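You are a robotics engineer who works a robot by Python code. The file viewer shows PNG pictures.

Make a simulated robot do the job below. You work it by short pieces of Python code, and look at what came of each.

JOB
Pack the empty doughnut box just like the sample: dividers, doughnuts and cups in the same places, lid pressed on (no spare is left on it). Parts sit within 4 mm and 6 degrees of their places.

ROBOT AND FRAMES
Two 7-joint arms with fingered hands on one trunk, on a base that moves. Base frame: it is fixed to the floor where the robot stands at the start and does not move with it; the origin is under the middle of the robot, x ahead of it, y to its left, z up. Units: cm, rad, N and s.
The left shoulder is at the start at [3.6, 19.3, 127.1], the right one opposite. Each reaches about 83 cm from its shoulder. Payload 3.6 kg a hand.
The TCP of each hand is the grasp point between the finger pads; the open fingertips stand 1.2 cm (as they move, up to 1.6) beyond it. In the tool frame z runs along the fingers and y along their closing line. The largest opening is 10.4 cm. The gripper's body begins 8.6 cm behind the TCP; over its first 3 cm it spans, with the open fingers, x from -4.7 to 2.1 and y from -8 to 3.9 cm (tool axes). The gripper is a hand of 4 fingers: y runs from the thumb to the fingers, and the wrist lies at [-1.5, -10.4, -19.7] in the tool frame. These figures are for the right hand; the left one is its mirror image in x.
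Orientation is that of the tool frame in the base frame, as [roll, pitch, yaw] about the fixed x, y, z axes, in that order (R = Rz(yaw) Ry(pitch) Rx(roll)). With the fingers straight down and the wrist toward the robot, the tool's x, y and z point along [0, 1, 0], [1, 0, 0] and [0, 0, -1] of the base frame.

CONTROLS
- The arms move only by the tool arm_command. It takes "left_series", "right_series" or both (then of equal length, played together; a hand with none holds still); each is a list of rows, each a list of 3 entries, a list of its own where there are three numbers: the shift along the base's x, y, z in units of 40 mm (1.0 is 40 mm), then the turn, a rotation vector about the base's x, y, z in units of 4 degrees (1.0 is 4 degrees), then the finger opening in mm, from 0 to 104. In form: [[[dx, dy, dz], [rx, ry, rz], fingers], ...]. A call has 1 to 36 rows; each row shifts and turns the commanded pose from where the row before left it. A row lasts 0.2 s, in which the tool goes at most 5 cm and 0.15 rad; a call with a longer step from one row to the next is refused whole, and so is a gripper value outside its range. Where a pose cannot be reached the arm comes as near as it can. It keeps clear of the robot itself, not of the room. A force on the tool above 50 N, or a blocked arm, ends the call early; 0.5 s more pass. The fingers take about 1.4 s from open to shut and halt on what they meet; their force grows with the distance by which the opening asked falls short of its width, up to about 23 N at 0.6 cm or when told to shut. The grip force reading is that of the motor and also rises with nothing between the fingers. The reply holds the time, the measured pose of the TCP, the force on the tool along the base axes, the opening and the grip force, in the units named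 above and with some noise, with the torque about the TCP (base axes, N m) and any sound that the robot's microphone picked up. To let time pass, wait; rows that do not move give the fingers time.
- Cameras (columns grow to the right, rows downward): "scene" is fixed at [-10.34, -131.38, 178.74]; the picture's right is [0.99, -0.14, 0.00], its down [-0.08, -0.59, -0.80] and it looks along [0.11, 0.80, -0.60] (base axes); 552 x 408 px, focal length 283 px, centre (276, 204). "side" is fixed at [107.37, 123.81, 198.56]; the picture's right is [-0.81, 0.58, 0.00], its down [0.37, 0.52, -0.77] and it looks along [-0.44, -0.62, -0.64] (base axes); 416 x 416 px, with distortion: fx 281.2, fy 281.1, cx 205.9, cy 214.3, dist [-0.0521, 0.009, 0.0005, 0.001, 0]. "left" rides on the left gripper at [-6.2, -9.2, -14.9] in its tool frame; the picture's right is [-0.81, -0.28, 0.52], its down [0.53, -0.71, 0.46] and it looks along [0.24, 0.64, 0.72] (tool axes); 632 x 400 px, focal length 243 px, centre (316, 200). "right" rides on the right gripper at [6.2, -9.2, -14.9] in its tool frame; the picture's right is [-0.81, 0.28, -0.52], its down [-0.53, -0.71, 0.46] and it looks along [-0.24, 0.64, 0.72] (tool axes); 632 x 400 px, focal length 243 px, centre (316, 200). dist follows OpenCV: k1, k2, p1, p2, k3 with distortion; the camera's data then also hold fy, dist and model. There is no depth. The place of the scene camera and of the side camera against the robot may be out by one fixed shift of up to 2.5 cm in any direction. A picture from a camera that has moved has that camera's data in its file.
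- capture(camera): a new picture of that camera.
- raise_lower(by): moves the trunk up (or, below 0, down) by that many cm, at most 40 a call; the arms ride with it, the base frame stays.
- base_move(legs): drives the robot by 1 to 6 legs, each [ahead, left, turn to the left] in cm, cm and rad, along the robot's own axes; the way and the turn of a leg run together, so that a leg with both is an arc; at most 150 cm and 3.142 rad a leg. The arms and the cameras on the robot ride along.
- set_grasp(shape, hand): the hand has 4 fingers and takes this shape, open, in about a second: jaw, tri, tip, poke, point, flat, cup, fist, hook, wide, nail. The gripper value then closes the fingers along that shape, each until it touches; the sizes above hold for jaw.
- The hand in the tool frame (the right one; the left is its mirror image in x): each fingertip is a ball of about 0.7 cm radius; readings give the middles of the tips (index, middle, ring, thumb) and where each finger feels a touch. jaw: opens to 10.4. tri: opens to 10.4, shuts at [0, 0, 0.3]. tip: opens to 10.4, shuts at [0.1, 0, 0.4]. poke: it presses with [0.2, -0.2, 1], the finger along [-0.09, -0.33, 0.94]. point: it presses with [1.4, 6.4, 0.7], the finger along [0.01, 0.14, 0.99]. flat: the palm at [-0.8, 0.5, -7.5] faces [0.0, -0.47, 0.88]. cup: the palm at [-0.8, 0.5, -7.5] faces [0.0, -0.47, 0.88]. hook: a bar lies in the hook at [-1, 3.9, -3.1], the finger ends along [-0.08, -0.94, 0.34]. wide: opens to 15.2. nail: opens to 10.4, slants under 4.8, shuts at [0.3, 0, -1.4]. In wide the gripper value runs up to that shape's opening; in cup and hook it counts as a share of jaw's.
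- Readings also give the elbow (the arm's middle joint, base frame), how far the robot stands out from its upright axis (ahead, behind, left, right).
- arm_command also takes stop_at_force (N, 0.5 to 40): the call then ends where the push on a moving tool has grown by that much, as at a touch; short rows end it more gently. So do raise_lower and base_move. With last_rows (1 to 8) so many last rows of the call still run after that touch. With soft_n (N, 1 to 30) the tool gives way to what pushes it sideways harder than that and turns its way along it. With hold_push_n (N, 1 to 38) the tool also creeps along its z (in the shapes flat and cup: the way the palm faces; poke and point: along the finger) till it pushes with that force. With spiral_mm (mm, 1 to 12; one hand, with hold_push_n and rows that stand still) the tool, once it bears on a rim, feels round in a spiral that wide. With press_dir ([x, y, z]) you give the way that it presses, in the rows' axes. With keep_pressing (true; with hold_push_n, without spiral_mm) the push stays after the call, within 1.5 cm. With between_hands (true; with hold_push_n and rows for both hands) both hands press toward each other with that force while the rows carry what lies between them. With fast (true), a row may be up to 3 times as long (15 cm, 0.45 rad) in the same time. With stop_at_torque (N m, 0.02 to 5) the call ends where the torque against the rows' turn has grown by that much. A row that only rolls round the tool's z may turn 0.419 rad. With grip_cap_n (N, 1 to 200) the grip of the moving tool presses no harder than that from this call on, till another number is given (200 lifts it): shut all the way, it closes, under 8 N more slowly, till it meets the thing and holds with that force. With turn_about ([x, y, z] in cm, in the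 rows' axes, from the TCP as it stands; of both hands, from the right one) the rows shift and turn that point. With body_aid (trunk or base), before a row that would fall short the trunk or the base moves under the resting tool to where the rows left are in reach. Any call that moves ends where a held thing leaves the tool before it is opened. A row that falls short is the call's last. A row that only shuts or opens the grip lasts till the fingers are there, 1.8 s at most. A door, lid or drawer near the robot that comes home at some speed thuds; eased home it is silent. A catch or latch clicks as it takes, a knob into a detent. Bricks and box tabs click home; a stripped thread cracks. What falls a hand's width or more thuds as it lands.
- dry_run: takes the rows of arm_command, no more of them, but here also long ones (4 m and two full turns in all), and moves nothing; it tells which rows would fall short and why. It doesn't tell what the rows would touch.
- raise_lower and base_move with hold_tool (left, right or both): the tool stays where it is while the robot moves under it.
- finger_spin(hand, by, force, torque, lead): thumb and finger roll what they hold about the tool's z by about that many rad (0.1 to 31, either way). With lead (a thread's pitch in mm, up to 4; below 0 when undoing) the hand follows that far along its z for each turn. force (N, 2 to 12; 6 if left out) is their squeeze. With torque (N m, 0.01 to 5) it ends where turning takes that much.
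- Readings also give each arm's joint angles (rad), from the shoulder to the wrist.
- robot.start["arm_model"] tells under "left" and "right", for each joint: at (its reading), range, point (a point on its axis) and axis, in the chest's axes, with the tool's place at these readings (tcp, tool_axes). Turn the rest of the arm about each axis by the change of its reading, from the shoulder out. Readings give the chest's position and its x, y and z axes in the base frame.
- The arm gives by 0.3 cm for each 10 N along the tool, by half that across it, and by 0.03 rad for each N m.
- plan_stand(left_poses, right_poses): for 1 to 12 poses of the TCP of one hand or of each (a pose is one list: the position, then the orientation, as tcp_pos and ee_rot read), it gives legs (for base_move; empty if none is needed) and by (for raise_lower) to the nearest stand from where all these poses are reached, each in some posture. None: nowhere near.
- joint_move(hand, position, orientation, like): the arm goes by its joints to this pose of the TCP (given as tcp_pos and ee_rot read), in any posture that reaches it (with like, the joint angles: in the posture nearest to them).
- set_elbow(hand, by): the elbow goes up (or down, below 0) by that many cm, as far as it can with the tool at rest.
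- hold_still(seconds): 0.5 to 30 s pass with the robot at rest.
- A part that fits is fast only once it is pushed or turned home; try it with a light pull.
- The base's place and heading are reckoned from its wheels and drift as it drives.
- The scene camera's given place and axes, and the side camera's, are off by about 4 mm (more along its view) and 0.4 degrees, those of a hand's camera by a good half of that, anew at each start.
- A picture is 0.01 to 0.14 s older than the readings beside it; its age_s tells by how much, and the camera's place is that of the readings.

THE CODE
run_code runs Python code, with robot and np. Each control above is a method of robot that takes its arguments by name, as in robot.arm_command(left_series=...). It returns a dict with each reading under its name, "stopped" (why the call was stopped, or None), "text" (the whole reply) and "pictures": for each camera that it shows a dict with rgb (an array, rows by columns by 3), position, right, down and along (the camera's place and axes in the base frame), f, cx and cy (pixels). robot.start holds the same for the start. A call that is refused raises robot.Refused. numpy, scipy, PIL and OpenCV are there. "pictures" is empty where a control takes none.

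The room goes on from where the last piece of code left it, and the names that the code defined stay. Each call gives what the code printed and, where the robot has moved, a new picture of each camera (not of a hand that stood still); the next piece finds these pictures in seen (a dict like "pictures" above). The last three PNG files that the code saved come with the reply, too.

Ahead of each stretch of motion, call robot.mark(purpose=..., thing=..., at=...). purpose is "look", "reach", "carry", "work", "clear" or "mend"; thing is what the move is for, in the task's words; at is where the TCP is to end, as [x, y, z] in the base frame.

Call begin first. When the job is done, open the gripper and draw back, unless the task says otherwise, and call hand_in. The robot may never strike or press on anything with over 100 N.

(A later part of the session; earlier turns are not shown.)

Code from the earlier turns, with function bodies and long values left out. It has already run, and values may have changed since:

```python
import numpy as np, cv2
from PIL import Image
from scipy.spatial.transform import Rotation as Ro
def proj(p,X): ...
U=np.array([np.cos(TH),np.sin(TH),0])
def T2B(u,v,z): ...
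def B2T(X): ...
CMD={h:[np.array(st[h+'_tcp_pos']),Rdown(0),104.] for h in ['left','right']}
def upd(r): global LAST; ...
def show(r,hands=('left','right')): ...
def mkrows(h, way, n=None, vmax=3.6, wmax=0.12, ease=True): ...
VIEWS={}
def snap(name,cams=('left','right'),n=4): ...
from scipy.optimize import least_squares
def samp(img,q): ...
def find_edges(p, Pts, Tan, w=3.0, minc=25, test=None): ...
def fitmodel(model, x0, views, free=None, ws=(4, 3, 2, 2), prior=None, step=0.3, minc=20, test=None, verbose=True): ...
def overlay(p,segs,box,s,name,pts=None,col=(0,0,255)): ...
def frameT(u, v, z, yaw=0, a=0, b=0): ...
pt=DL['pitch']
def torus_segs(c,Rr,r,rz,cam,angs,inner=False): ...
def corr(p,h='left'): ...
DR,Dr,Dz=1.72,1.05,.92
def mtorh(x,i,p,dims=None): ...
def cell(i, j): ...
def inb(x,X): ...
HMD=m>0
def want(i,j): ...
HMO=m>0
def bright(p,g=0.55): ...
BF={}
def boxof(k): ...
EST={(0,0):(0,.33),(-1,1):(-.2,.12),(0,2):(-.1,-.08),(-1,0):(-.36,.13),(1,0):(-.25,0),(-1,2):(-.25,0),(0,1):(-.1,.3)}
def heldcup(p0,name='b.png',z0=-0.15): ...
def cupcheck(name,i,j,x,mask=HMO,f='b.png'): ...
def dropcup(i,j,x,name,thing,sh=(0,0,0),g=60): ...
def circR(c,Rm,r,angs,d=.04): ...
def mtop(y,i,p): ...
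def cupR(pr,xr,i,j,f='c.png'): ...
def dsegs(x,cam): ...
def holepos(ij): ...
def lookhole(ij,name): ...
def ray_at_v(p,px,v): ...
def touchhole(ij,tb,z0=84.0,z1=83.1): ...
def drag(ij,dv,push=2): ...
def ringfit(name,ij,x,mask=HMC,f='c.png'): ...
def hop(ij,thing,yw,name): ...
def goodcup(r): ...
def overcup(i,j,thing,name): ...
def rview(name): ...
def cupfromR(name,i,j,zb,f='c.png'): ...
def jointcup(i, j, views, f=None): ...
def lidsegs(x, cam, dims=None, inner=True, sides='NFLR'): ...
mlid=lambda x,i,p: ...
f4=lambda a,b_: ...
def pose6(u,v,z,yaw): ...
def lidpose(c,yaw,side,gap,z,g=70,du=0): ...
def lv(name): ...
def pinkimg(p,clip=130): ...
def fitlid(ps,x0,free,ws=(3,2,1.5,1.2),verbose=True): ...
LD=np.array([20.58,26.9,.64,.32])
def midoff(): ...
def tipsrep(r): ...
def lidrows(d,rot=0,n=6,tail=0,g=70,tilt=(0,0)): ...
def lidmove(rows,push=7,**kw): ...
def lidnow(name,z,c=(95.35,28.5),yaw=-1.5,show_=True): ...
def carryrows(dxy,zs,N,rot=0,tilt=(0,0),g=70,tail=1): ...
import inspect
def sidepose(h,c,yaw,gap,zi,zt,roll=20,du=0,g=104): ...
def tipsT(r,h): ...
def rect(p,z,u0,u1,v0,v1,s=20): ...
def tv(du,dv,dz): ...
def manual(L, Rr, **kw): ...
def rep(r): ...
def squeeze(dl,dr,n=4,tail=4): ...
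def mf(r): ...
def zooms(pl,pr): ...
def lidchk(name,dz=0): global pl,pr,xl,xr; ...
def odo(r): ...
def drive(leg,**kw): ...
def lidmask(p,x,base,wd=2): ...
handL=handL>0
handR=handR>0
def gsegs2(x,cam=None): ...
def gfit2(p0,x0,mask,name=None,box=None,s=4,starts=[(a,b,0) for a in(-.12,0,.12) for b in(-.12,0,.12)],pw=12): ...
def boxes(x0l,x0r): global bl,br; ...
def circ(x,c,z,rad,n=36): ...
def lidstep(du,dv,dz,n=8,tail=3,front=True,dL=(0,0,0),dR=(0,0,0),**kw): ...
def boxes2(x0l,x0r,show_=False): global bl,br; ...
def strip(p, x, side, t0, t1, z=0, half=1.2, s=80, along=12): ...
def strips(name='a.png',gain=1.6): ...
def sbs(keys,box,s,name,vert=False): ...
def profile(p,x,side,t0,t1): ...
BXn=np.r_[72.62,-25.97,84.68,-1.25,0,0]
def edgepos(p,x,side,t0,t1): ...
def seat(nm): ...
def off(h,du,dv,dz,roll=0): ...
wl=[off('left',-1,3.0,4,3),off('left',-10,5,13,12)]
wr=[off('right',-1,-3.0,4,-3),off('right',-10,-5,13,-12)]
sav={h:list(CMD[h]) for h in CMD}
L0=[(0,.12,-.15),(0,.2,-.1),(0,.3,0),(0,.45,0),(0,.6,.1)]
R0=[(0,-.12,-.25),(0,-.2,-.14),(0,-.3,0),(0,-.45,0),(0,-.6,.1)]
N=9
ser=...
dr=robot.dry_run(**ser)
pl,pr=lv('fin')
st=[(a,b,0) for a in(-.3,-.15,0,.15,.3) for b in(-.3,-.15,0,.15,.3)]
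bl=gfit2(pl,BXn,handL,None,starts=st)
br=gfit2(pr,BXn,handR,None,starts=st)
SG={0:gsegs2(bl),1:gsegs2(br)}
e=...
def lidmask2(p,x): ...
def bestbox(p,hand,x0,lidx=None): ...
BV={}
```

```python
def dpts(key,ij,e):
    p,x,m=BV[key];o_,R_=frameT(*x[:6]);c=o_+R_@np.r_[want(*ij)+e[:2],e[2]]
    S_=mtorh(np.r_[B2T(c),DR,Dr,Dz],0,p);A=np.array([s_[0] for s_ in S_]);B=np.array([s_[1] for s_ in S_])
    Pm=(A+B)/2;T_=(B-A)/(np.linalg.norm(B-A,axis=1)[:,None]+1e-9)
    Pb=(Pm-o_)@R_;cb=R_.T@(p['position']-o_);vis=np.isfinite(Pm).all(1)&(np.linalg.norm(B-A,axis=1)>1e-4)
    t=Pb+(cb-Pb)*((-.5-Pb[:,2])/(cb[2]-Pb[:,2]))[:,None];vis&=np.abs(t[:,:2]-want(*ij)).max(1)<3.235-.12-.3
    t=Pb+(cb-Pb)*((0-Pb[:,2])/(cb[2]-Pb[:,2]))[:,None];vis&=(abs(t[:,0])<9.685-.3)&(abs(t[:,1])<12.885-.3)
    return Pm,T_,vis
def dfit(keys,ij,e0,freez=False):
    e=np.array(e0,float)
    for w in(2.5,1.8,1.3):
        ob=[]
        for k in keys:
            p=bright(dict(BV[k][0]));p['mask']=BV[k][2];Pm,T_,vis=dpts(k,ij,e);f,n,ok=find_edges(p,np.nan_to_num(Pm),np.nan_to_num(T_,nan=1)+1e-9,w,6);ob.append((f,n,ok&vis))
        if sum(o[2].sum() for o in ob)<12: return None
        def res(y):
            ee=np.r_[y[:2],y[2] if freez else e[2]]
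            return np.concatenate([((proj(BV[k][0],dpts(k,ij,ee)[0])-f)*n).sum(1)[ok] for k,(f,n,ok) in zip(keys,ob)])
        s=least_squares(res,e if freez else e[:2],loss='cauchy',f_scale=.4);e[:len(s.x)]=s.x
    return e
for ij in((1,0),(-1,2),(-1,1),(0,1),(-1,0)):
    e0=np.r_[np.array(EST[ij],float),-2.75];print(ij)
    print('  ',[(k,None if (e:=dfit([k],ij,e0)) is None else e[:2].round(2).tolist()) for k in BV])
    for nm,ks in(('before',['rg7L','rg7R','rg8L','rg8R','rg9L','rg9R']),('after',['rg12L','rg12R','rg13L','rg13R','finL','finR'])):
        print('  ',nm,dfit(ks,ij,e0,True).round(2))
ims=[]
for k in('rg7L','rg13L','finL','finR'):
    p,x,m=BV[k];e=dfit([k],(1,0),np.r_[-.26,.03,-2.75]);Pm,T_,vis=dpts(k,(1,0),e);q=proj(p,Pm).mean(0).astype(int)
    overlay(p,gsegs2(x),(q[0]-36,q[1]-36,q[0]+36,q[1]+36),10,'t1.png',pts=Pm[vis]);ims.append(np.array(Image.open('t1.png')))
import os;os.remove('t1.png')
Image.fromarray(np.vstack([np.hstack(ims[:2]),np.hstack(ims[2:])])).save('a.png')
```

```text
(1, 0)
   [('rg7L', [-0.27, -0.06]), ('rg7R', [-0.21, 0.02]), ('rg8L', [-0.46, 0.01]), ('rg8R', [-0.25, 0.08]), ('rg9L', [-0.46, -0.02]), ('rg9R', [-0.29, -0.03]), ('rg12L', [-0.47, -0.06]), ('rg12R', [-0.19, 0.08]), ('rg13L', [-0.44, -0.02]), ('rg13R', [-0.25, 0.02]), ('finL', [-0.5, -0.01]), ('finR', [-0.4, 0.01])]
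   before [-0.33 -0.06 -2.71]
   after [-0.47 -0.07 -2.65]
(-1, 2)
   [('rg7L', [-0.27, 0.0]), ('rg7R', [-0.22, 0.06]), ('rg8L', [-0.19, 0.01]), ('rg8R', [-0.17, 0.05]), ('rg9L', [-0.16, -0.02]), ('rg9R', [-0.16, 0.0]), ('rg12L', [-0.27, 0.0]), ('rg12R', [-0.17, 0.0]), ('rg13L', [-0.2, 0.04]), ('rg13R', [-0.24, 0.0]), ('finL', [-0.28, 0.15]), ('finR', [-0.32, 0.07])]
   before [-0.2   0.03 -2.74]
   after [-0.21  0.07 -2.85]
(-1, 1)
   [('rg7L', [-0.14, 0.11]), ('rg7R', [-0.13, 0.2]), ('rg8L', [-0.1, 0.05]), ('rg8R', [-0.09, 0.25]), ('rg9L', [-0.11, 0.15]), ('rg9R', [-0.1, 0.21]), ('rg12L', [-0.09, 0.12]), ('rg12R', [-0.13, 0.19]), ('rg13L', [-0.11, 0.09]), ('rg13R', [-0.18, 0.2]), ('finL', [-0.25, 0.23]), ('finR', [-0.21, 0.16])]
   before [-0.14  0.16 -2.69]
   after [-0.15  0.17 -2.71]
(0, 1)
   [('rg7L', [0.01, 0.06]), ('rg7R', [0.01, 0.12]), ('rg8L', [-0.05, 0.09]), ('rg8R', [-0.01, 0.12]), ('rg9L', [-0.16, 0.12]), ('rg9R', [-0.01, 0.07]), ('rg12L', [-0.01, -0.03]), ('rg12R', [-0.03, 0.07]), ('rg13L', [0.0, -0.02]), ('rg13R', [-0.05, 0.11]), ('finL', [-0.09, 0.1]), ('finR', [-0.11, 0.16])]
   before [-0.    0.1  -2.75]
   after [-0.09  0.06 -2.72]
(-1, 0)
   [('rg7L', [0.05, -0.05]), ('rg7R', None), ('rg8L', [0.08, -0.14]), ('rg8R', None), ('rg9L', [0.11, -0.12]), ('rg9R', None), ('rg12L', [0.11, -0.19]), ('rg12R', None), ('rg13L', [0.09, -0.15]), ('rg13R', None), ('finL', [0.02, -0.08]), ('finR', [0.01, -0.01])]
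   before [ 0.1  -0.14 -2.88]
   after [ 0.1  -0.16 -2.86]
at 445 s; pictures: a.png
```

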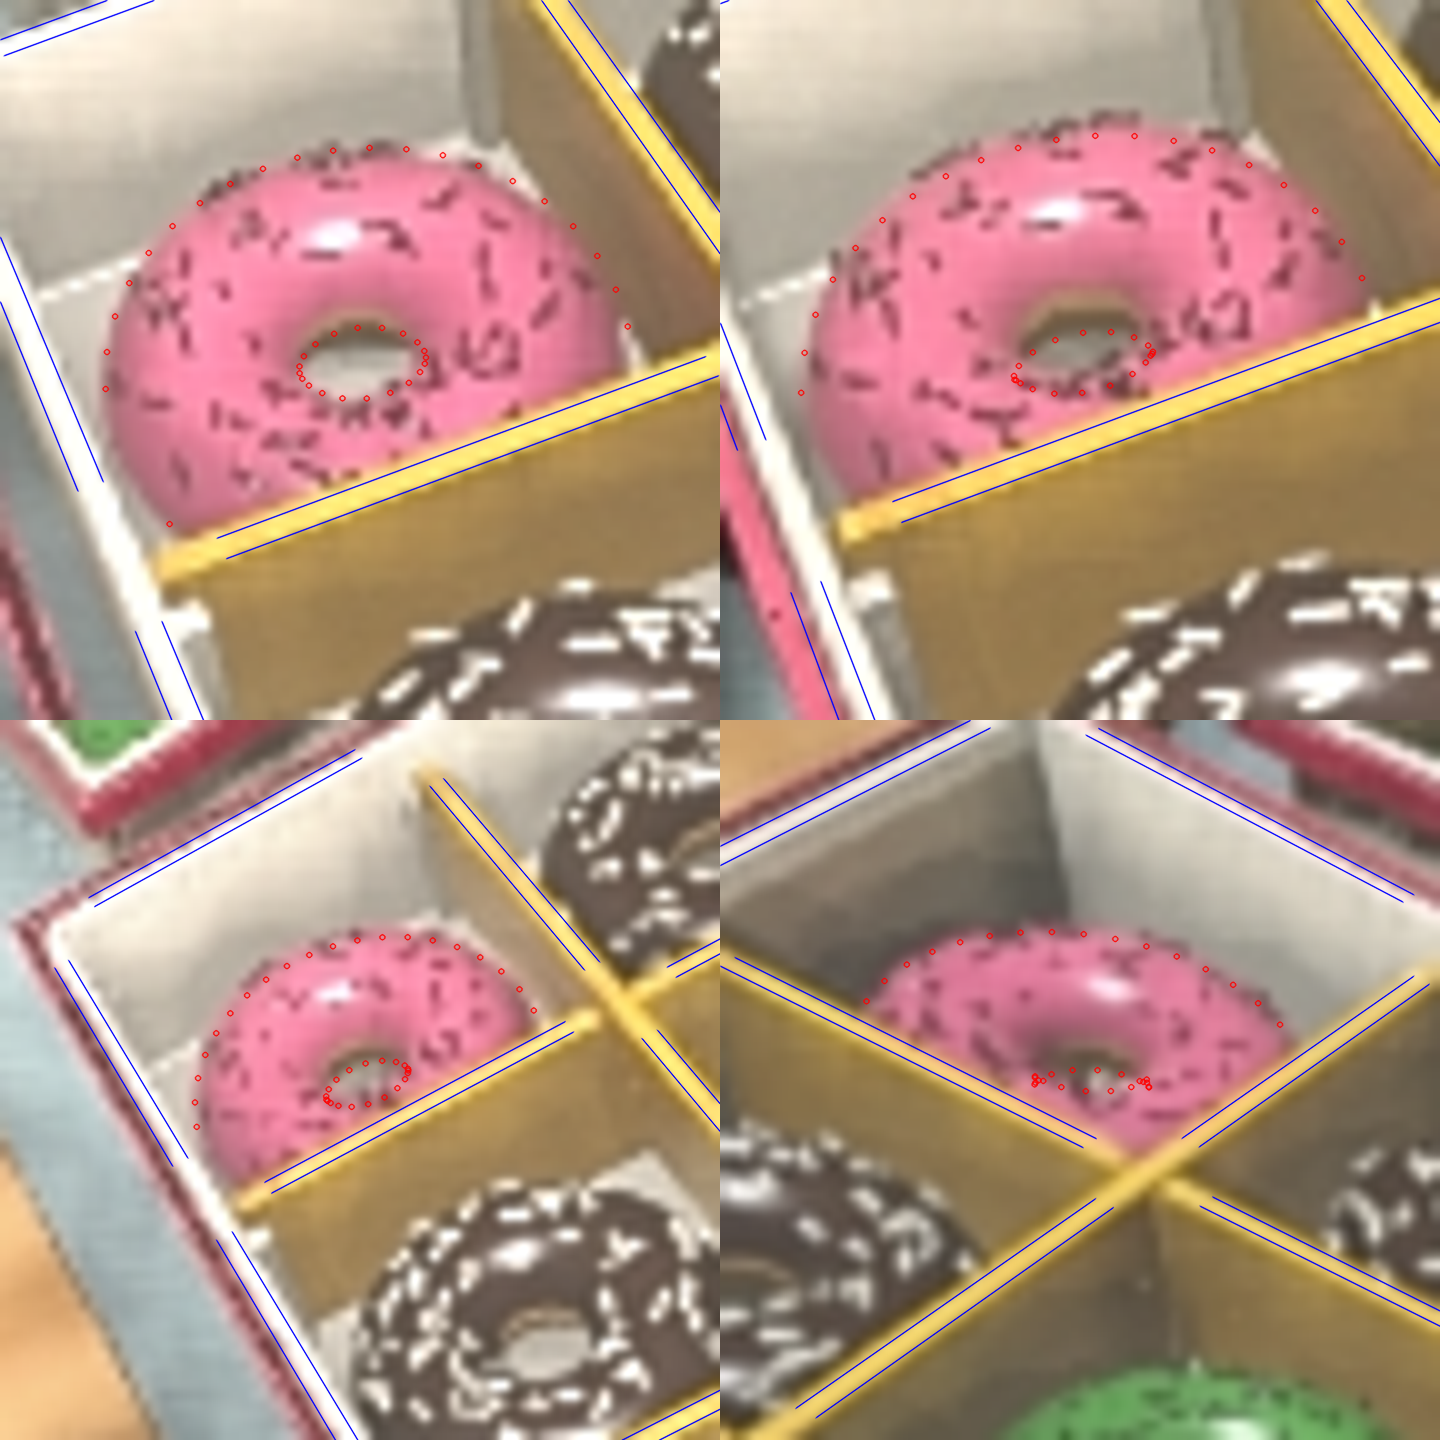

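```python
c10=T2B(*cell(1,0),81.9);keys=list(VIEWS);res_=[]
for n_,k in enumerate(keys):
    p=VIEWS[k]
    if 'tcp' not in p: continue
    d=B2T(p['position']-c10);q=proj(p,c10)
    if d[2]>0 and 15<q[0]<617 and 15<q[1]<385: res_.append((n_,k,(d[:2]/d[2]).round(2).tolist(),round(d[2],1),q.round(0).tolist(),k in BF))
for a in res_: print(a)
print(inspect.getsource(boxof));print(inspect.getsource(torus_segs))
```

```text
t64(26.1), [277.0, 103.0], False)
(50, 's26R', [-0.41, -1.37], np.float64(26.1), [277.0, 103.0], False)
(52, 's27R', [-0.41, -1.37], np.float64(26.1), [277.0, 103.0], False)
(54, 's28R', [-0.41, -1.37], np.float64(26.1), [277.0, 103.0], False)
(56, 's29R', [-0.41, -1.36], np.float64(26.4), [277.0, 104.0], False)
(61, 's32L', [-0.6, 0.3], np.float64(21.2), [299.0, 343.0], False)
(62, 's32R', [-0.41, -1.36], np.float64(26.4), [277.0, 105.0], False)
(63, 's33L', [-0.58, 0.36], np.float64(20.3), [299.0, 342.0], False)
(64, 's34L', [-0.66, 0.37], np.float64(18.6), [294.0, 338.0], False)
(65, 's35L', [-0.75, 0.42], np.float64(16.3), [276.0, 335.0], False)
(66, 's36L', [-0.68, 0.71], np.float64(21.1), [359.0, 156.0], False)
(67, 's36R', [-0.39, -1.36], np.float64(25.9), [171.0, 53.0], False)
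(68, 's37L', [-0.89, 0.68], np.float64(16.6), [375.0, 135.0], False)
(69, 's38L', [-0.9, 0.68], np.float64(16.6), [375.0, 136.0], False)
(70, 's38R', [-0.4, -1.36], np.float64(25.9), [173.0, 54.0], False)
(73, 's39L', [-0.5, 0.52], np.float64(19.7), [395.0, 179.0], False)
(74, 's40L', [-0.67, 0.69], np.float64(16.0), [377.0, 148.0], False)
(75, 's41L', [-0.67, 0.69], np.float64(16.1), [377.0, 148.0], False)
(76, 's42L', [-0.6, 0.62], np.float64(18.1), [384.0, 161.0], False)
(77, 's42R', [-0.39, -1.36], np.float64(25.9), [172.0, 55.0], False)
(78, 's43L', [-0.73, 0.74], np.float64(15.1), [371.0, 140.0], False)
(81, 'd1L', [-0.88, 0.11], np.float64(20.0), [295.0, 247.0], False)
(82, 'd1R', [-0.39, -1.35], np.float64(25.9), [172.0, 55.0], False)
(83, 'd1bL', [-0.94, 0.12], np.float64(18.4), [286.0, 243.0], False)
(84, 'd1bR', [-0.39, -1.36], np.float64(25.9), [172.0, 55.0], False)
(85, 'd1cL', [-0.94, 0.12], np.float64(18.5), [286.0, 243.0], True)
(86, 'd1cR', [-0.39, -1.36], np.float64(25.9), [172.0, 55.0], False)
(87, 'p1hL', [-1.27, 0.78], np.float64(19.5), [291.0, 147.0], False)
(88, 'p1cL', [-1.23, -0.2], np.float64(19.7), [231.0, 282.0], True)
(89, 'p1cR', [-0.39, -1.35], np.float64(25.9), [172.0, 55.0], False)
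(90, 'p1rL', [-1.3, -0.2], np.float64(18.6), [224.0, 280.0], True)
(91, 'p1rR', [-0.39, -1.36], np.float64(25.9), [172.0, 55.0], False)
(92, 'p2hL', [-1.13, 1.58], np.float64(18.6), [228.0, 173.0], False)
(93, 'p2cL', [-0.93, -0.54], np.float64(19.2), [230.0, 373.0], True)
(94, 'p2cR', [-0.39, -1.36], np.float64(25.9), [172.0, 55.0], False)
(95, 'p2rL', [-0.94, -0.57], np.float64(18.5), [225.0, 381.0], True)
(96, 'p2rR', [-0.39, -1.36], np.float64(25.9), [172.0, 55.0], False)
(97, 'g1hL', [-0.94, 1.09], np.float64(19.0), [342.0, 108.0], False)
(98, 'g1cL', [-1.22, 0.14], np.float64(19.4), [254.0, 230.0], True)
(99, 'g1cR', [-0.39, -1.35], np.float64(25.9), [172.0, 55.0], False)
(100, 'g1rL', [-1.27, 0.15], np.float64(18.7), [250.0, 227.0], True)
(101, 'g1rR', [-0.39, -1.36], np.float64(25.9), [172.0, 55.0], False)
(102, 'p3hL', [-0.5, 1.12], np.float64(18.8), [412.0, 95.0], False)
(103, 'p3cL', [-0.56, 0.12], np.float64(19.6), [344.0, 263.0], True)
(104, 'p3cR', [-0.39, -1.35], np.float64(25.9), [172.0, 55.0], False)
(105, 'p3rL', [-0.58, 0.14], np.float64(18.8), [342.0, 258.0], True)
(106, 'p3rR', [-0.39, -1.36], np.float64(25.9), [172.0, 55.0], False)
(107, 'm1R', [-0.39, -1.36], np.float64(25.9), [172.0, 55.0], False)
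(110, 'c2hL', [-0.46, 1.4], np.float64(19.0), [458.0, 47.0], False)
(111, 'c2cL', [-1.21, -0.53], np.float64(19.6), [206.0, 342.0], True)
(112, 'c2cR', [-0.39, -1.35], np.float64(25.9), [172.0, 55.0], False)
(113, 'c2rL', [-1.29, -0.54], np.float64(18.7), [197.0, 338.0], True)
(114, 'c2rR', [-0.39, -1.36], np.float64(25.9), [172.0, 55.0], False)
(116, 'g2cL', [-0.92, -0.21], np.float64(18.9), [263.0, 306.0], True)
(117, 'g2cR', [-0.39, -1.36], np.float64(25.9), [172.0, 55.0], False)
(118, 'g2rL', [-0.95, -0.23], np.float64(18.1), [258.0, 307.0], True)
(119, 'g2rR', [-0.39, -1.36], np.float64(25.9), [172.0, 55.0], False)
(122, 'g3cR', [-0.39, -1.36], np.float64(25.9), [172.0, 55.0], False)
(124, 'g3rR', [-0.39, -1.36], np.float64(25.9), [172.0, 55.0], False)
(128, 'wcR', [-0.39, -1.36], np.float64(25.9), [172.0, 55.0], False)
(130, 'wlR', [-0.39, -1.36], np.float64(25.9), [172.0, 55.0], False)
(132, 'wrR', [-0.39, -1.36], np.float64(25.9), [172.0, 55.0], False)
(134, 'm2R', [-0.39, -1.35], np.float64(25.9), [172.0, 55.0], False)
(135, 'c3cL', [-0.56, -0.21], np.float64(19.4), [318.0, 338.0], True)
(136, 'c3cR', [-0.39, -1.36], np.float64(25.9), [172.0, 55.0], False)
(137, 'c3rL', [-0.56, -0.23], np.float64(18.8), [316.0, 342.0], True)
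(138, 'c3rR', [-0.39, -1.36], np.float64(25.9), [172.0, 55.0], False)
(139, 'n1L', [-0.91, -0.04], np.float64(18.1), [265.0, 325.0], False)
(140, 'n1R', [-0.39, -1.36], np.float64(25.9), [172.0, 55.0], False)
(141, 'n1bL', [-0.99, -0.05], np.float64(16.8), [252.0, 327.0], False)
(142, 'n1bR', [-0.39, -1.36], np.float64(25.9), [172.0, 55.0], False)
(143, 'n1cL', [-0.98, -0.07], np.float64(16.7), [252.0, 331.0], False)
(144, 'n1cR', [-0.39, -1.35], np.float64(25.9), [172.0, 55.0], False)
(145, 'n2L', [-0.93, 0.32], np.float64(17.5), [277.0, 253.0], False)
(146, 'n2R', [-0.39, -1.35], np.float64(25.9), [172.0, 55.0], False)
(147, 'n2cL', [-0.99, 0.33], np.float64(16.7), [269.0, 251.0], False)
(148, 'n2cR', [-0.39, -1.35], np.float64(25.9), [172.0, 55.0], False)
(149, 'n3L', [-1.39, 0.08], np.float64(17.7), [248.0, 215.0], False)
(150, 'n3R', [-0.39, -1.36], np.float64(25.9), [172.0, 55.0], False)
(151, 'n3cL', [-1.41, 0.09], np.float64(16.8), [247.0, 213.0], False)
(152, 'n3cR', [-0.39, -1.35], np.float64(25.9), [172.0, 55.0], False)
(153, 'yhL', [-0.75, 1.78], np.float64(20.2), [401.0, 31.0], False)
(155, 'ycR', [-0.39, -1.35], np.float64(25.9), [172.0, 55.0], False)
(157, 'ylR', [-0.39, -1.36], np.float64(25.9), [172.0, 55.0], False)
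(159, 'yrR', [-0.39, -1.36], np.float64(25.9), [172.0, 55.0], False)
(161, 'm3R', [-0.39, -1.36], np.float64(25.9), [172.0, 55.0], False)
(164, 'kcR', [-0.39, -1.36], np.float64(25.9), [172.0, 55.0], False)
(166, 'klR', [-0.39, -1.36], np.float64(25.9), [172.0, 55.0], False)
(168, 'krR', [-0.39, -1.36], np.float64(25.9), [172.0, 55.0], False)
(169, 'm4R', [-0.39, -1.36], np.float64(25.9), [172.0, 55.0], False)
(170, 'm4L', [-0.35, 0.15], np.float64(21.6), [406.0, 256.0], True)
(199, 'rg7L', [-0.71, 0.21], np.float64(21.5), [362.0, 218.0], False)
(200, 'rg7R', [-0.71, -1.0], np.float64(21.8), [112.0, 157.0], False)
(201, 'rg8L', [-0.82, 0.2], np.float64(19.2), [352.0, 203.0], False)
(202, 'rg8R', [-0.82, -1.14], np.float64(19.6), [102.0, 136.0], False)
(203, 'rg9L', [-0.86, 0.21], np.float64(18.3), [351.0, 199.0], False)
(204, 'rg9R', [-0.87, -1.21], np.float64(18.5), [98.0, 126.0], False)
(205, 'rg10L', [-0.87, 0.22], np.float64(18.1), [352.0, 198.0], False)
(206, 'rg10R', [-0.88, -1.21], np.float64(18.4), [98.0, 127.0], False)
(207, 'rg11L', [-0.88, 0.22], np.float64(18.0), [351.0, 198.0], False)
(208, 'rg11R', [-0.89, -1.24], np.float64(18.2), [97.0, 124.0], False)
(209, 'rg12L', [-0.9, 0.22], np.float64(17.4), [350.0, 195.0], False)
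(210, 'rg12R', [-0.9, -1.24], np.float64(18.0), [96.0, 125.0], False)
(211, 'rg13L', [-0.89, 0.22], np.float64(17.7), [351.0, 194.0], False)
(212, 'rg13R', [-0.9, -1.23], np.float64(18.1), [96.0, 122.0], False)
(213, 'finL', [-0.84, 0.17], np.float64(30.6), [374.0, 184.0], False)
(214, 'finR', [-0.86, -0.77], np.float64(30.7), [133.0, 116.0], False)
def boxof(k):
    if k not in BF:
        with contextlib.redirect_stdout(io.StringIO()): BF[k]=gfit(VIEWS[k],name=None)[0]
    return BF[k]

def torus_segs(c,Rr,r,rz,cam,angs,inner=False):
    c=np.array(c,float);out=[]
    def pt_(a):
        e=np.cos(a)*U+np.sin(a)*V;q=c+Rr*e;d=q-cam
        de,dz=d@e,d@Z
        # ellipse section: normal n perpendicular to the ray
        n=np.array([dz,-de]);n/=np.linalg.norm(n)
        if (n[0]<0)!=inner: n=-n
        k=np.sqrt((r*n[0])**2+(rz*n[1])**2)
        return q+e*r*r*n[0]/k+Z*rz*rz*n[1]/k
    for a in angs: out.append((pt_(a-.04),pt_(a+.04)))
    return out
at 445 s; pictures: none, as the robot has not moved
```

```python
for k in('m4L','p3rL','c3rL','c3cL'):
    p=corr(VIEWS[k]);m=HMO if k[-2]=='r' else HMD
    x,m=bestbox(p,m,boxof(k));BV[k]=(p,x,m);print(k,x.round(2),boxof(k).round(2))
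    print('   ',[dfit([k],(1,0),np.r_[e0,.03,-2.75])[:2].round(2).tolist() for e0 in(-.15,-.3,-.45)])
def ontorus(k,ij,e,s=70,half=3.3):
    p,x,m=BV[k];o_,R_=frameT(*x[:6]);g=np.arange(half,-half,-1/s);aa,cc=np.meshgrid(g,g,indexing='ij')
    rr=np.hypot(aa-e[0],cc-e[1]);zz=e[2]+Dz*np.sqrt(np.clip(1-((rr-DR)/Dr)**2,0,1))
    Pw=o_+np.stack([aa+want(*ij)[0],cc+want(*ij)[1],zz],-1)@R_.T
    q=proj(p,Pw.reshape(-1,3)).reshape(*aa.shape,2).astype(np.float32)-.5
    return cv2.remap(bright(p,.75)['rgb'],q[...,0],q[...,1],cv2.INTER_CUBIC)
ims=[]
for k in('m4L','p3rL','c3rL','rg7L','rg13L','finL','rg7R','rg13R'):
    im=ontorus(k,(1,0),(-.26,0.0,-2.75));c=(int((3.3-0)*70),int((3.3+.26)*70))
    for rad in(DR-Dr,DR+Dr): cv2.circle(im,c,int(rad*70),(0,0,255),1,cv2.LINE_AA)
    cv2.putText(im,k,(5,20),0,.7,(0,0,0),2);ims.append(im)
Image.fromarray(np.vstack([np.hstack(ims[:4]),np.hstack(ims[4:])])).save('a.png')
p,x,m=BV['m4L'];e=dfit(['m4L'],(1,0),np.r_[-.3,.03,-2.75]);Pm,T_,vis=dpts('m4L',(1,0),e);q=proj(p,Pm).mean(0).astype(int)
overlay(bright(p,.75),gsegs2(x),(q[0]-50,q[1]-50,q[0]+50,q[1]+50),10,'b.png',pts=Pm)
```

```text
m4L [ 72.63 -26.08  84.62  -1.06  -0.11  -0.01] [ 72.73 -26.12  84.48  -0.98   0.2   -0.01]
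    [[-0.28, 0.03], [-0.28, 0.03], [-0.28, 0.03]]
p3rL [ 72.73 -25.85  84.66  -1.01   0.07  -0.04] [ 72.79 -25.92  84.62  -0.99   0.03  -0.02]
    [[-0.25, 0.01], [-0.27, 0.02], [-0.28, 0.02]]
c3rL [ 72.76 -25.94  84.67  -0.95   0.01   0.06] [ 72.76 -25.97  84.71  -0.97   0.25   0.15]
    [[-0.25, 0.01], [-0.26, 0.01], [-0.26, 0.01]]
c3cL [ 72.8  -26.05  84.66  -0.91   0.25   0.13] [ 72.8  -26.06  84.67  -0.9    0.25   0.06]
    [[-0.27, 0.01], [-0.27, 0.0], [-0.28, -0.0]]
at 445 s; pictures: a.png, b.png
```

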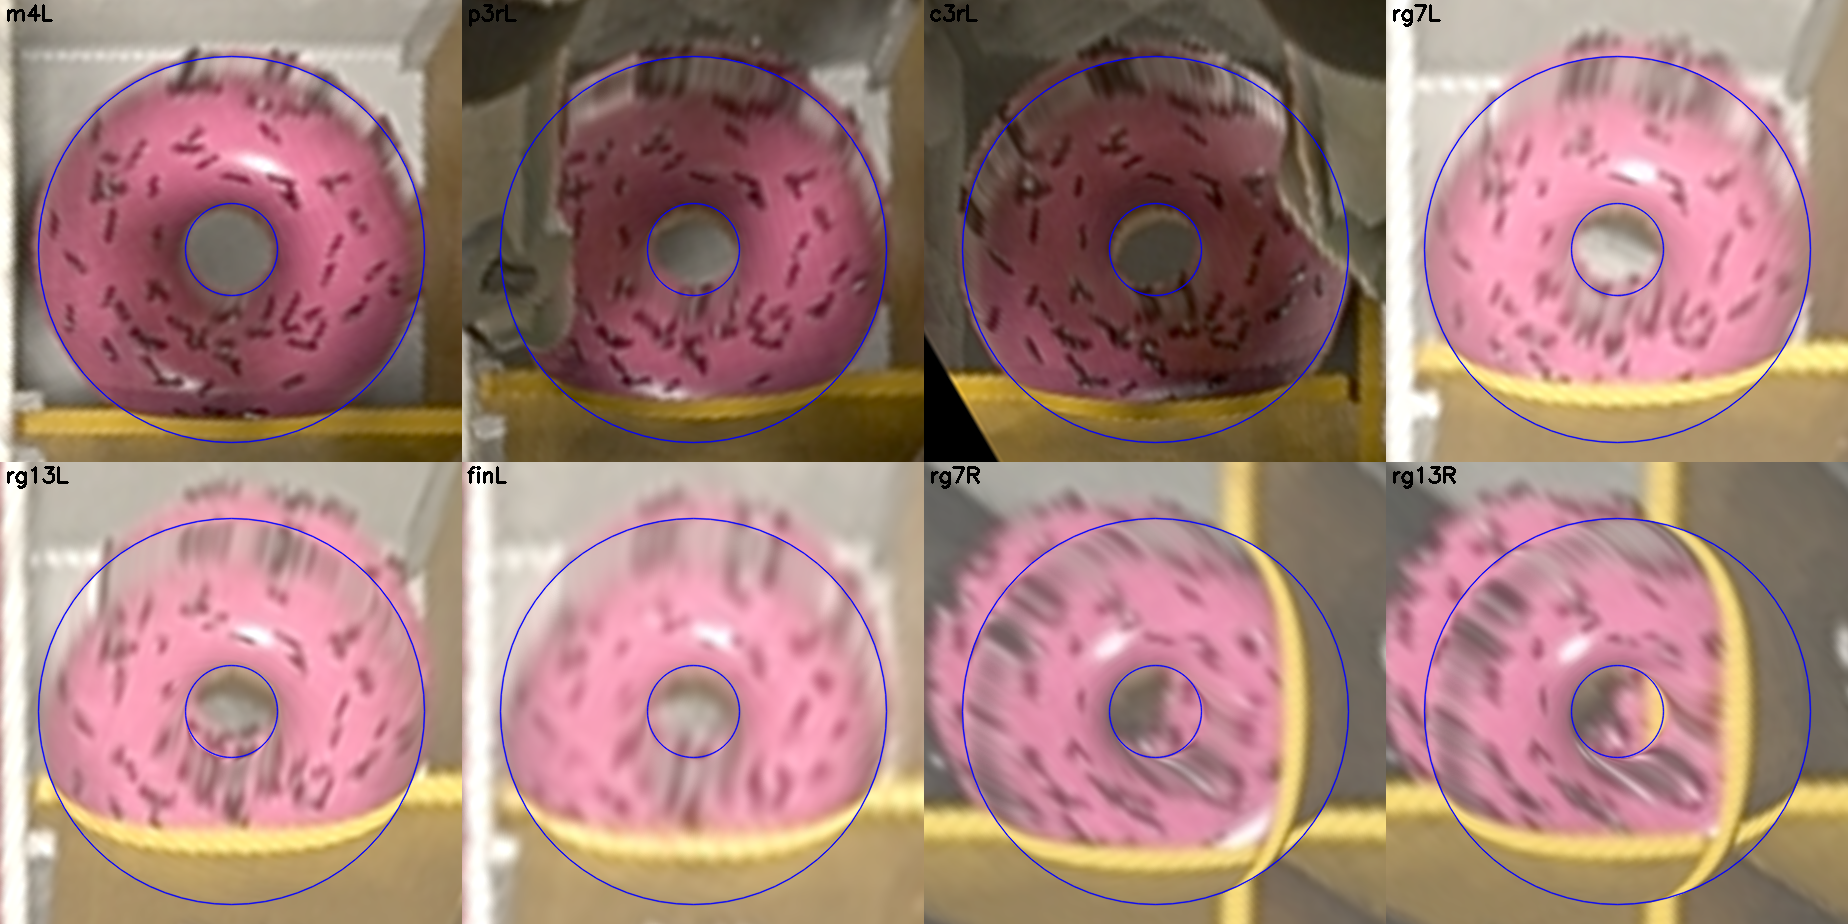

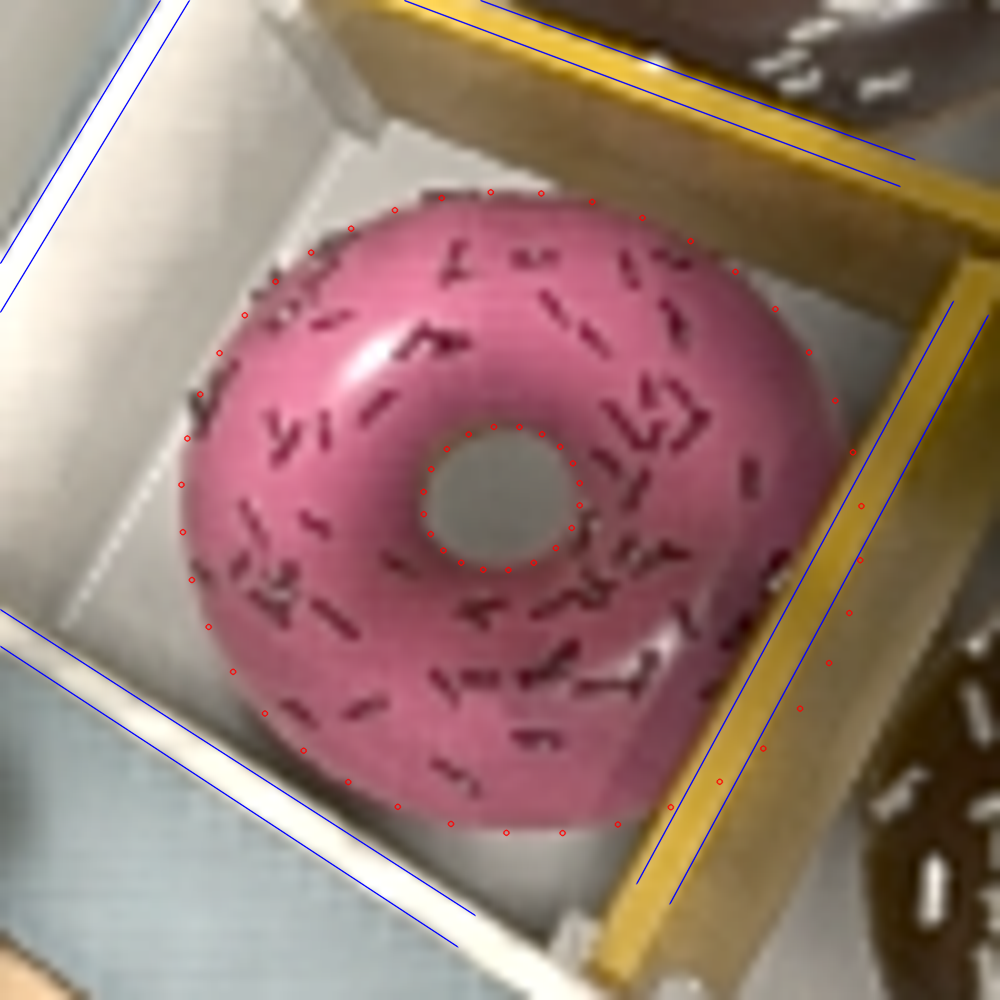

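Request:
hand_in()

```text
Handed in.
```

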